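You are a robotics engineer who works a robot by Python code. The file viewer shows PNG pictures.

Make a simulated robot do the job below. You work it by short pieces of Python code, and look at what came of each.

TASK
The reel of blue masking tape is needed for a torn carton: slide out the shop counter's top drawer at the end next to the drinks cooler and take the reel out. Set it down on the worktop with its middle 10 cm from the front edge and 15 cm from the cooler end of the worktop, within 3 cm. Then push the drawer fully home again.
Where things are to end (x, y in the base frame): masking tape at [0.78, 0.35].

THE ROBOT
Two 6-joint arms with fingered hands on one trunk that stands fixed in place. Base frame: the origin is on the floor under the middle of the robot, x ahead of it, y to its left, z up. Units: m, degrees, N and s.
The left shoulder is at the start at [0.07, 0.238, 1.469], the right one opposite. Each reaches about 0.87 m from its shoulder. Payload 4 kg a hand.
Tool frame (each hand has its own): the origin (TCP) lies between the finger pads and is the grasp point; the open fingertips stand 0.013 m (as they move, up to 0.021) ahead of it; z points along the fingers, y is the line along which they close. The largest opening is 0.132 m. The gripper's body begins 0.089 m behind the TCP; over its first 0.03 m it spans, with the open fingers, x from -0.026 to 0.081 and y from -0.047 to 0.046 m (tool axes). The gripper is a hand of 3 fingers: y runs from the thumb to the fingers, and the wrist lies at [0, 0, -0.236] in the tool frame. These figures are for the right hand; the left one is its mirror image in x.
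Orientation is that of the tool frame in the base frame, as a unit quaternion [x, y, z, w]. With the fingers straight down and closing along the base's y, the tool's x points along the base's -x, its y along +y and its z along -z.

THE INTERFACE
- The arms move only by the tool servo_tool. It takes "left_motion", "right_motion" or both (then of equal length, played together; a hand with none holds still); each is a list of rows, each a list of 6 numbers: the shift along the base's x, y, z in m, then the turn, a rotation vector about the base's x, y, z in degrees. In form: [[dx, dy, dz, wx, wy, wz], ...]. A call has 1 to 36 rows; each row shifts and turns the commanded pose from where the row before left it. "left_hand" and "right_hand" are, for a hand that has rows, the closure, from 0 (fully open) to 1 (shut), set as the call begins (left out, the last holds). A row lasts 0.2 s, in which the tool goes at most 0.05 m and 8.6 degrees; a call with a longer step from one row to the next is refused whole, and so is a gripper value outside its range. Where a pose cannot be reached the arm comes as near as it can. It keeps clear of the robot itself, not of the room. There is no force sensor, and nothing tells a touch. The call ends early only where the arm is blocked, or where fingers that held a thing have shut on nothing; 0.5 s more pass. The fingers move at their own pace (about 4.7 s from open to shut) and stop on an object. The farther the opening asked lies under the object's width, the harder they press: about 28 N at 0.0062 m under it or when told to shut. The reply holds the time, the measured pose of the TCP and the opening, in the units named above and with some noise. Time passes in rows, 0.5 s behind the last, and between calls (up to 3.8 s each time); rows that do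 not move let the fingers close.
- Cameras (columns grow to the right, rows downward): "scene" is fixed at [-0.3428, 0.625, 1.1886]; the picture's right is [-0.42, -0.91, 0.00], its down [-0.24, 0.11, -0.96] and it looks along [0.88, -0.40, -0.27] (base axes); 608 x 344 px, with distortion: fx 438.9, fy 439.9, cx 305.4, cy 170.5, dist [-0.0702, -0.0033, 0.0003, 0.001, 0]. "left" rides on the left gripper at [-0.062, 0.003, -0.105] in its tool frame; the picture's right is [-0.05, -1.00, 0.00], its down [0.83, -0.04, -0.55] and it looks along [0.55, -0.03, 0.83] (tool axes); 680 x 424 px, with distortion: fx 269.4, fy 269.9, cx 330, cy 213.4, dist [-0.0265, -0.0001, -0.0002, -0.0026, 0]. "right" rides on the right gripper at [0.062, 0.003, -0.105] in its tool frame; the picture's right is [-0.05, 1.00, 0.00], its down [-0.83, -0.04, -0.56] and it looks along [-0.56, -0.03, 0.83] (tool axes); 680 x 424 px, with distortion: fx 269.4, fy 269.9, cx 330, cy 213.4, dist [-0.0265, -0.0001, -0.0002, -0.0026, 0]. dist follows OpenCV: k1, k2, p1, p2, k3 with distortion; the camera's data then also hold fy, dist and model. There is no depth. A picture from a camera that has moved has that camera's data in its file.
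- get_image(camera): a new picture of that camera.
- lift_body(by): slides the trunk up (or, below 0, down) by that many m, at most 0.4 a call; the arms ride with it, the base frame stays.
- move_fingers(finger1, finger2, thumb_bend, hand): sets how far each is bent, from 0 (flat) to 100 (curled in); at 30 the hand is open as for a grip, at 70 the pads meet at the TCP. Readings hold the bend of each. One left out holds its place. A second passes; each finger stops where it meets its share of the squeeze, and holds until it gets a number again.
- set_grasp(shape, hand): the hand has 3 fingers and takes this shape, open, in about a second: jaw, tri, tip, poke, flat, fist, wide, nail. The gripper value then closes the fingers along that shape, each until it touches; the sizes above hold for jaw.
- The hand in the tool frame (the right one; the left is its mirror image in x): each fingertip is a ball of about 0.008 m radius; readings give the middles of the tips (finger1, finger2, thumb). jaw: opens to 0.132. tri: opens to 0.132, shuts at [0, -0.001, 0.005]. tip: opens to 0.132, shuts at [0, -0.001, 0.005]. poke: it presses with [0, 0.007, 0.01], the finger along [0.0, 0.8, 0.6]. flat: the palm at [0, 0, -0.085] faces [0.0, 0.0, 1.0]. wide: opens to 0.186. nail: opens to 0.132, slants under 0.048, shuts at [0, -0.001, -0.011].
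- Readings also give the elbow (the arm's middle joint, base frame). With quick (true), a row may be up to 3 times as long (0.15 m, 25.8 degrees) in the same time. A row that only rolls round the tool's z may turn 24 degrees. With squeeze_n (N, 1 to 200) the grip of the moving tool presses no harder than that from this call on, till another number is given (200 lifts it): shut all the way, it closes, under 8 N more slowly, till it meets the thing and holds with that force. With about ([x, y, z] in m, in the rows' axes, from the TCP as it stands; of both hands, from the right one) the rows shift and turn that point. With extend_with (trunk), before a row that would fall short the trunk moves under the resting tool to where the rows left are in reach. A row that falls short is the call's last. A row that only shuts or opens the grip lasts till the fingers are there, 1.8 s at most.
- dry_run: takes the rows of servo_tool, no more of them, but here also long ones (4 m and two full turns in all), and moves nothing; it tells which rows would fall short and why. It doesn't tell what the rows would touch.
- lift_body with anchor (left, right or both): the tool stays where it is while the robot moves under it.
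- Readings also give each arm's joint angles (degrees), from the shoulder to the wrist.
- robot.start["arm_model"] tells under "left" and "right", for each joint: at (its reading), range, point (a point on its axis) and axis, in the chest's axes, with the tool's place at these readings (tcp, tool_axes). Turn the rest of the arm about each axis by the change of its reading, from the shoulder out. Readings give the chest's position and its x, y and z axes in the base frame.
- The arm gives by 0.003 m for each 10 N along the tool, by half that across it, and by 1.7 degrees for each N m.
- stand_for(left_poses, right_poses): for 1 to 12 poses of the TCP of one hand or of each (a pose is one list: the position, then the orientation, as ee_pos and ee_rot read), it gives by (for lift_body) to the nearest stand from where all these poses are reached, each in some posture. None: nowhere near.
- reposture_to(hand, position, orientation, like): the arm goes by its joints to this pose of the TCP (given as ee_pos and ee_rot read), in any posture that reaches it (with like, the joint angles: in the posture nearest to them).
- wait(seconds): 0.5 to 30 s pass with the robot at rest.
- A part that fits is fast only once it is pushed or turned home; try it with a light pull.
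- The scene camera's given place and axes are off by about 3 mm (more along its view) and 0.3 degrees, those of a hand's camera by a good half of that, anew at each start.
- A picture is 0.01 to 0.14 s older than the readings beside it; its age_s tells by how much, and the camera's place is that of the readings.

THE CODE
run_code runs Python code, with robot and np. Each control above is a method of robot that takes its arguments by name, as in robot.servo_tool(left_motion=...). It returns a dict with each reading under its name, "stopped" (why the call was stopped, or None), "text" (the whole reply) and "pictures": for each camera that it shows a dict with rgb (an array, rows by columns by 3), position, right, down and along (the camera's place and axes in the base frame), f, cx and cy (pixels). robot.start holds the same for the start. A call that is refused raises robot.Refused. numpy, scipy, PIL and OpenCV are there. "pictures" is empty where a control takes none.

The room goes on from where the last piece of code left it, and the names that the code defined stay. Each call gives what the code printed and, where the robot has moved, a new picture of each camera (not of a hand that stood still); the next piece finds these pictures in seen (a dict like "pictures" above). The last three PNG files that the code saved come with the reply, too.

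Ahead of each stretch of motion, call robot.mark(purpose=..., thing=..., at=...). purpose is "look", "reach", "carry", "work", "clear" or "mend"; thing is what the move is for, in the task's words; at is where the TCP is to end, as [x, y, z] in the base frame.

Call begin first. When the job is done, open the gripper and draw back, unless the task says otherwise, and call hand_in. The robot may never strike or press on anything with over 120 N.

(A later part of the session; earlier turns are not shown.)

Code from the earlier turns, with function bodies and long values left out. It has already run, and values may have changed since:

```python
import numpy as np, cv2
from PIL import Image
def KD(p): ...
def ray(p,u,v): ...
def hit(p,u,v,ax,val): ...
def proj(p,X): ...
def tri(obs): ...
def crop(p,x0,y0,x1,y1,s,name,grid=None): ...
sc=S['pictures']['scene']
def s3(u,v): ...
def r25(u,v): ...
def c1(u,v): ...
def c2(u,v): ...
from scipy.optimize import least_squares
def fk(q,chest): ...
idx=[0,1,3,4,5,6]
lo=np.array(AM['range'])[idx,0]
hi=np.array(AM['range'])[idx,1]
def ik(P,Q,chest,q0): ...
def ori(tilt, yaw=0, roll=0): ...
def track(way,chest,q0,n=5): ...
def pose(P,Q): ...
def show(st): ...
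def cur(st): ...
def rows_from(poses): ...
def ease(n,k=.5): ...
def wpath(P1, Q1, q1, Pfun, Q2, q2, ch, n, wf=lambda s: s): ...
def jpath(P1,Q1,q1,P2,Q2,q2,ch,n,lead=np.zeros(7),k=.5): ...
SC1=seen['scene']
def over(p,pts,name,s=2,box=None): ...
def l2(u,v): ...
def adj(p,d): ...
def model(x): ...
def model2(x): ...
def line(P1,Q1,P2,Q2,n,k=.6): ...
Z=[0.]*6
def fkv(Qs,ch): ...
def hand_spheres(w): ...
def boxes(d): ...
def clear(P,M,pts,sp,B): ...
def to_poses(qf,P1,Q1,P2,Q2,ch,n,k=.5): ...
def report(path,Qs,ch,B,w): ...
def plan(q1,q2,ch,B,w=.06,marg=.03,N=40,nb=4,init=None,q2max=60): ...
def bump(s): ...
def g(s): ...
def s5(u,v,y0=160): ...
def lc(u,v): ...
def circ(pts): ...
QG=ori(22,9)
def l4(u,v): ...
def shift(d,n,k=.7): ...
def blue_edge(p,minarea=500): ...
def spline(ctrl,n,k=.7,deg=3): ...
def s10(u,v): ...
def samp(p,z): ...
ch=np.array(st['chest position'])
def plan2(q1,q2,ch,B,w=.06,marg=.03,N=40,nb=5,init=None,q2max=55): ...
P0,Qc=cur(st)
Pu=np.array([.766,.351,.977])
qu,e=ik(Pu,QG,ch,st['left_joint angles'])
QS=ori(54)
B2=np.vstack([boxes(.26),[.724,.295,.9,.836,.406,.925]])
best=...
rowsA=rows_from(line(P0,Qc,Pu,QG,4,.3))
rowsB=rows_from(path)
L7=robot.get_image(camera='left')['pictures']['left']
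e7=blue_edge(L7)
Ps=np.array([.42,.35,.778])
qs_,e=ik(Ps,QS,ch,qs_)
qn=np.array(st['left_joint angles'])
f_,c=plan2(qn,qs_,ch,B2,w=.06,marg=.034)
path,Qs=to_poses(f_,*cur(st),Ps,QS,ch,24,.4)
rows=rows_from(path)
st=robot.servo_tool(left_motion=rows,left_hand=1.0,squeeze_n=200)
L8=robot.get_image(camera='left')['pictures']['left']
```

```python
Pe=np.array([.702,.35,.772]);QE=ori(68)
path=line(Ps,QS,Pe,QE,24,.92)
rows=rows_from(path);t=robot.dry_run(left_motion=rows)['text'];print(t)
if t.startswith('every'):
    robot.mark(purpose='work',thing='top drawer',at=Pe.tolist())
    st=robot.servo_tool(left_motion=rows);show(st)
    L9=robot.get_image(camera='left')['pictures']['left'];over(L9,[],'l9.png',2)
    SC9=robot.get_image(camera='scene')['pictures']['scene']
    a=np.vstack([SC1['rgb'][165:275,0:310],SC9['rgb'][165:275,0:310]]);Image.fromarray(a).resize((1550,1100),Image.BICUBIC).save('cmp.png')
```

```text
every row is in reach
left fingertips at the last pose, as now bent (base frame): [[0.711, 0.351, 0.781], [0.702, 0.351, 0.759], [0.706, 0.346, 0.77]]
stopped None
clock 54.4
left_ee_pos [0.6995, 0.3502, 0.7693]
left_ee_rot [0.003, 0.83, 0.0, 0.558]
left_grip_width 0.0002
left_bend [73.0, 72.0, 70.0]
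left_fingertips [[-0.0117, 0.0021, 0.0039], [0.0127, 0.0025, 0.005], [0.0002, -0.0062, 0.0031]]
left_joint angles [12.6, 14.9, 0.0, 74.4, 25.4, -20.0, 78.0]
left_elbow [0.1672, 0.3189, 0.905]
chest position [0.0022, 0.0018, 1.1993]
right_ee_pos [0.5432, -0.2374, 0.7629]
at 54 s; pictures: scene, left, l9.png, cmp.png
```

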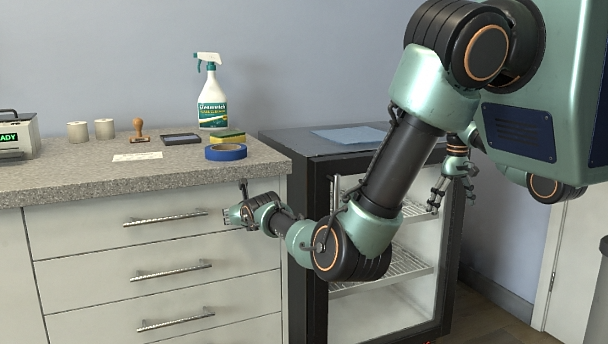

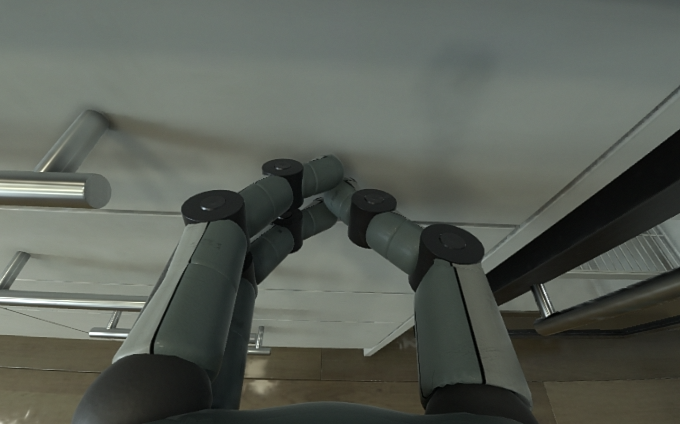

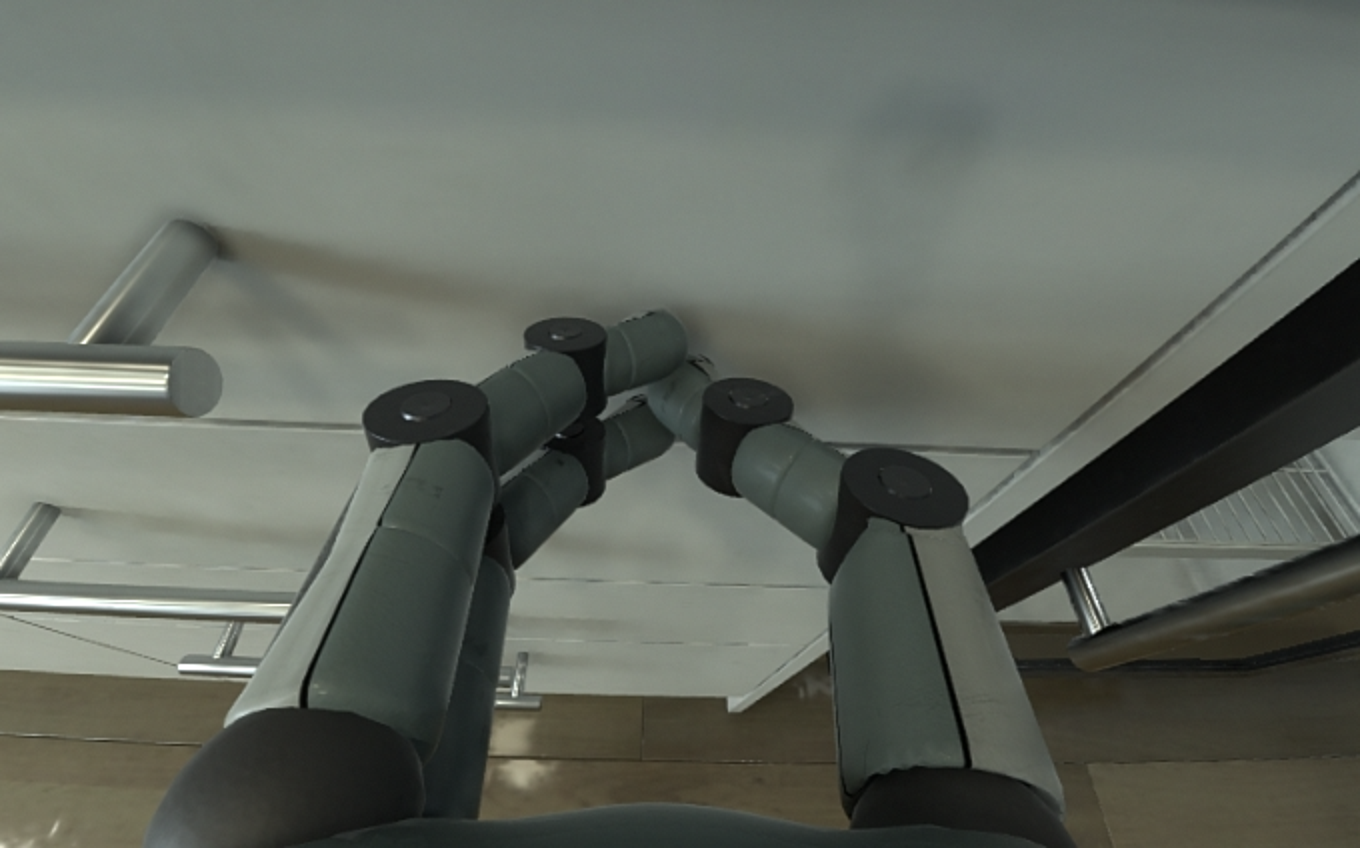

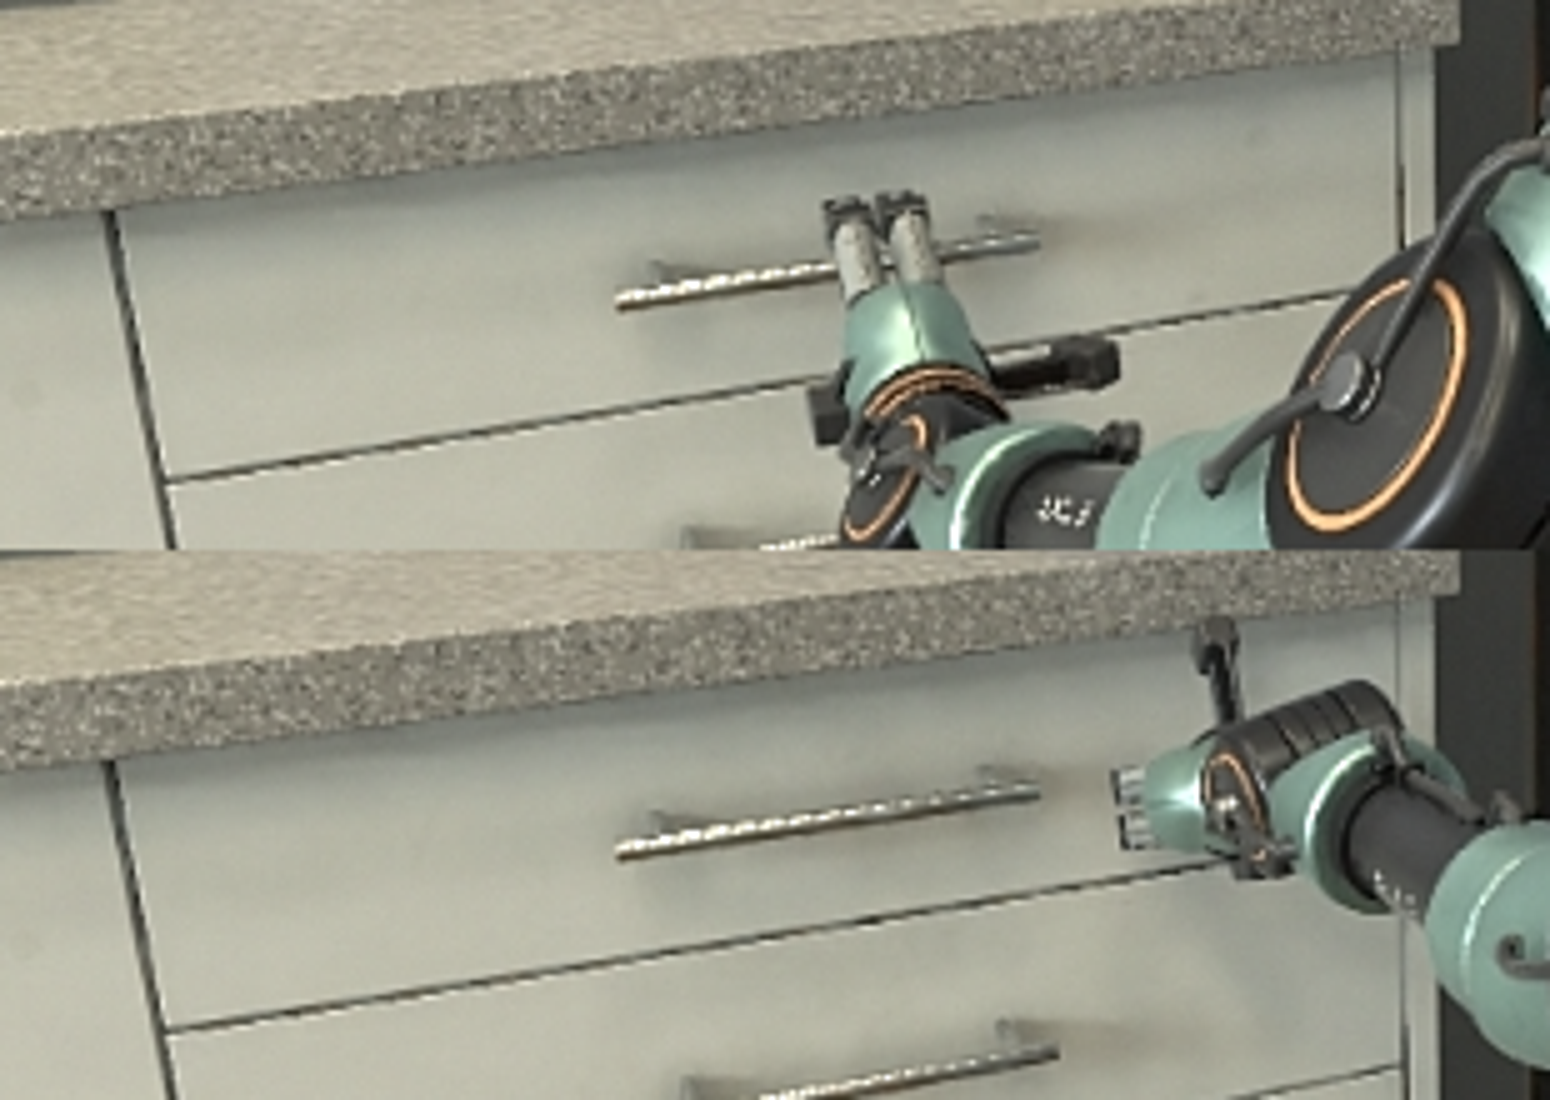

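```python
def dshift(a,b,box):
    x0,y0,x1,y1=box
    A=cv2.cvtColor(a['rgb'],cv2.COLOR_RGB2GRAY)[y0:y1,x0:x1].astype(np.float32);Bq=cv2.cvtColor(b['rgb'],cv2.COLOR_RGB2GRAY)[y0:y1,x0:x1].astype(np.float32)
    _,W=cv2.findTransformECC(A,Bq,np.eye(2,3,dtype=np.float32),cv2.MOTION_TRANSLATION,(3,100,1e-6),None,3);return W[:,2]
per=(proj(sc,[.67,.53,.795])-proj(sc,[.68,.53,.795]))[0]/10
d=dshift(sc,SC9,(115,203,212,235));print('px',d,'px per mm',per,'mm out',d[1]/per[1])
if abs(d[1]/per[1])<1.0:
    robot.mark(purpose='clear',thing='top drawer',at=[.56,.345,.79])
    st=robot.servo_tool(left_motion=rows_from(line(Pe,QE,[.56,.345,.79],ori(62),14,.5)),left_hand=0.0);show(st)
    SF=robot.get_image(camera='scene')['pictures']['scene']
    d=dshift(sc,SF,(115,203,205,235));print('after: mm out',d[1]/per[1])
    a=np.vstack([SC1['rgb'][40:260,0:430],SF['rgb'][40:260,0:430]]);Image.fromarray(a).resize((1290,1320),Image.BICUBIC).save('cmp.png')
    fr=hit(L7,300,298,2,.908);en=hit(L7,566,97,2,.908);c7=circ([hit(L7,*u,2,.933) for u in e7])[0];print('from front',c7[0]-fr[0],'from end',c7[1]-en[1])
```

```text
px [ 0.028 -0.025] px per mm [0.0549 0.1457] mm out -0.1714604075029035
stopped None
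clock 57.6
left_ee_pos [0.5593, 0.3444, 0.7874]
left_ee_rot [0.0, 0.859, 0.0, 0.512]
left_grip_width 0.1309
left_bend [30.0, 30.0, 31.0]
left_fingertips [[-0.0119, 0.0742, 0.0056], [0.0122, 0.074, 0.0046], [0.0001, -0.0747, 0.0043]]
left_joint angles [-12.9, 25.0, 0.0, 108.0, 11.9, -32.5, 104.2]
left_elbow [0.0344, 0.372, 0.9095]
chest position [0.0023, 0.0018, 1.1994]
right_ee_pos [0.5437, -0.2376, 0.7625]
after: mm out -0.020262949403742885
from front 0.10276061466717545 from end 0.14798765281004808
at 58 s; pictures: scene, left, cmp.png
```

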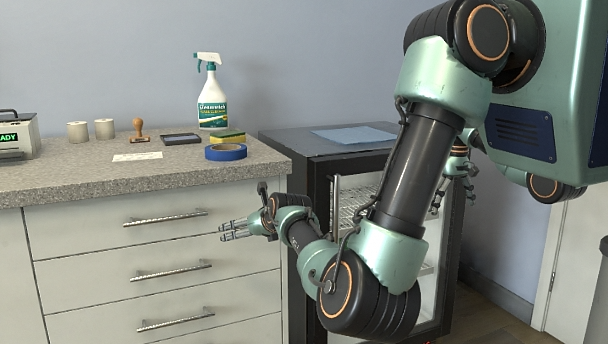

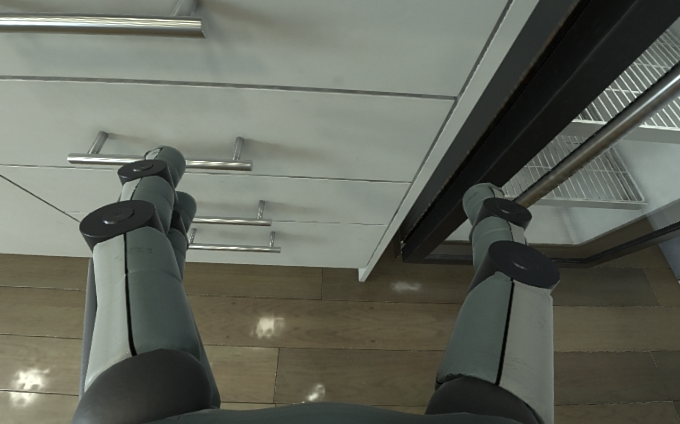

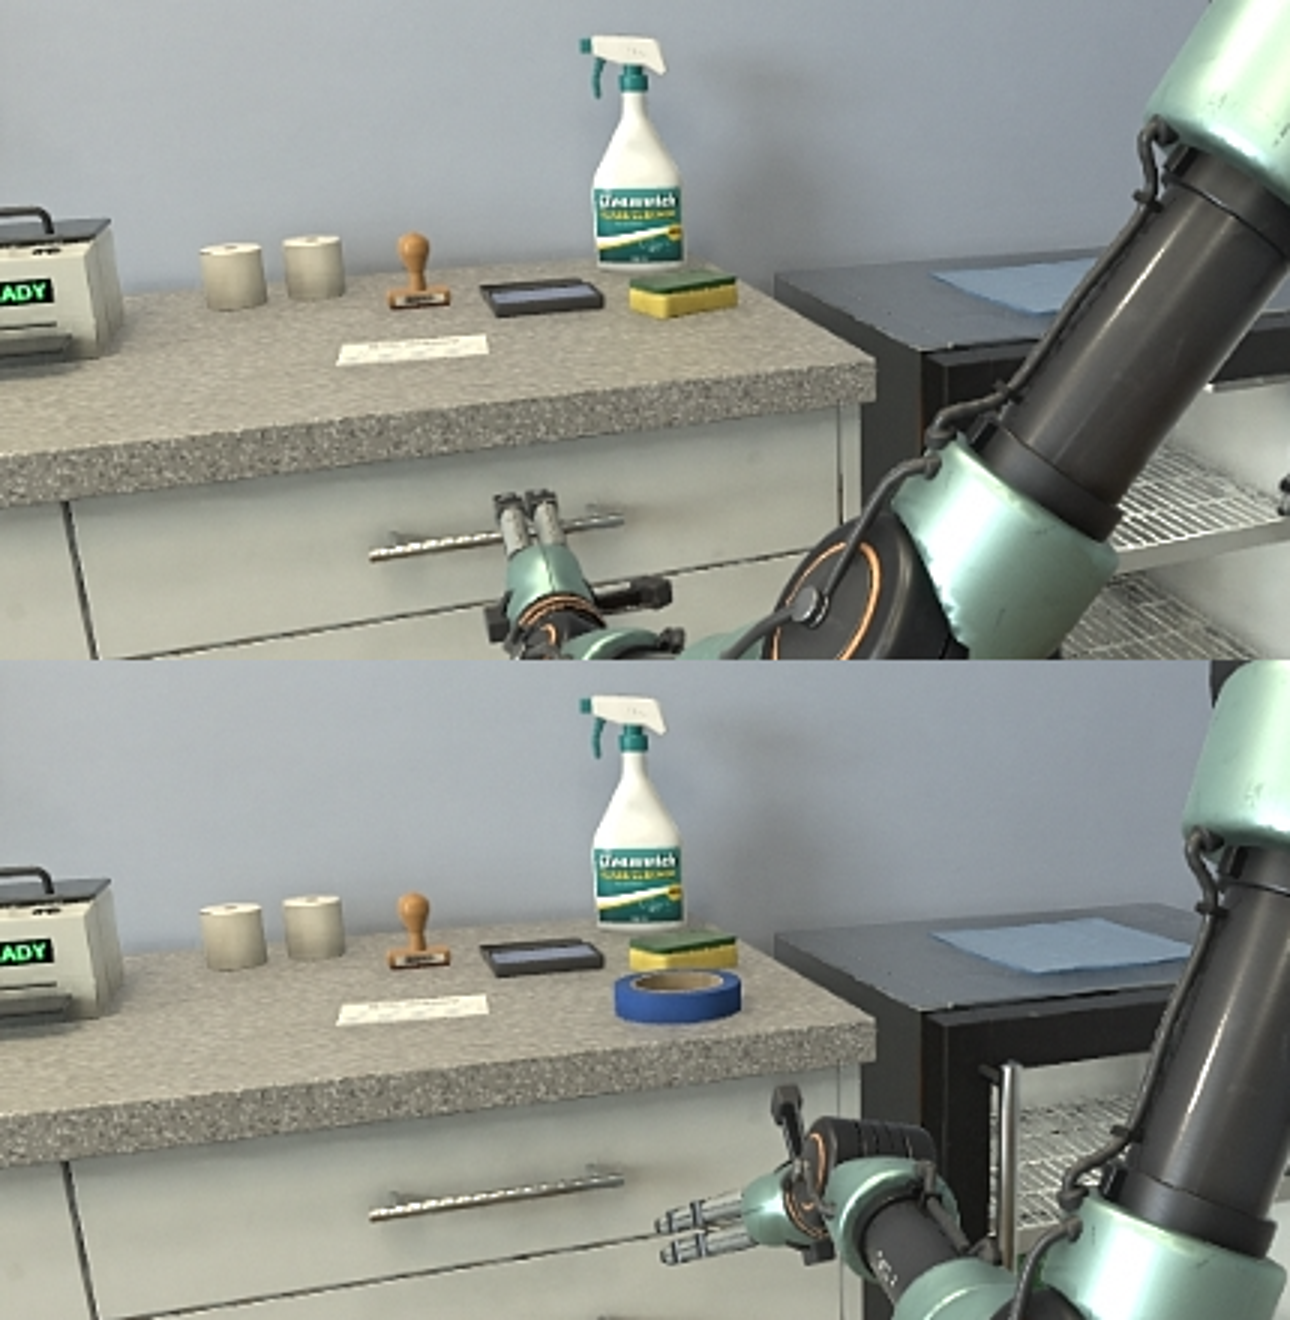

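Request:
hand_in()

```text
Handed in.
```

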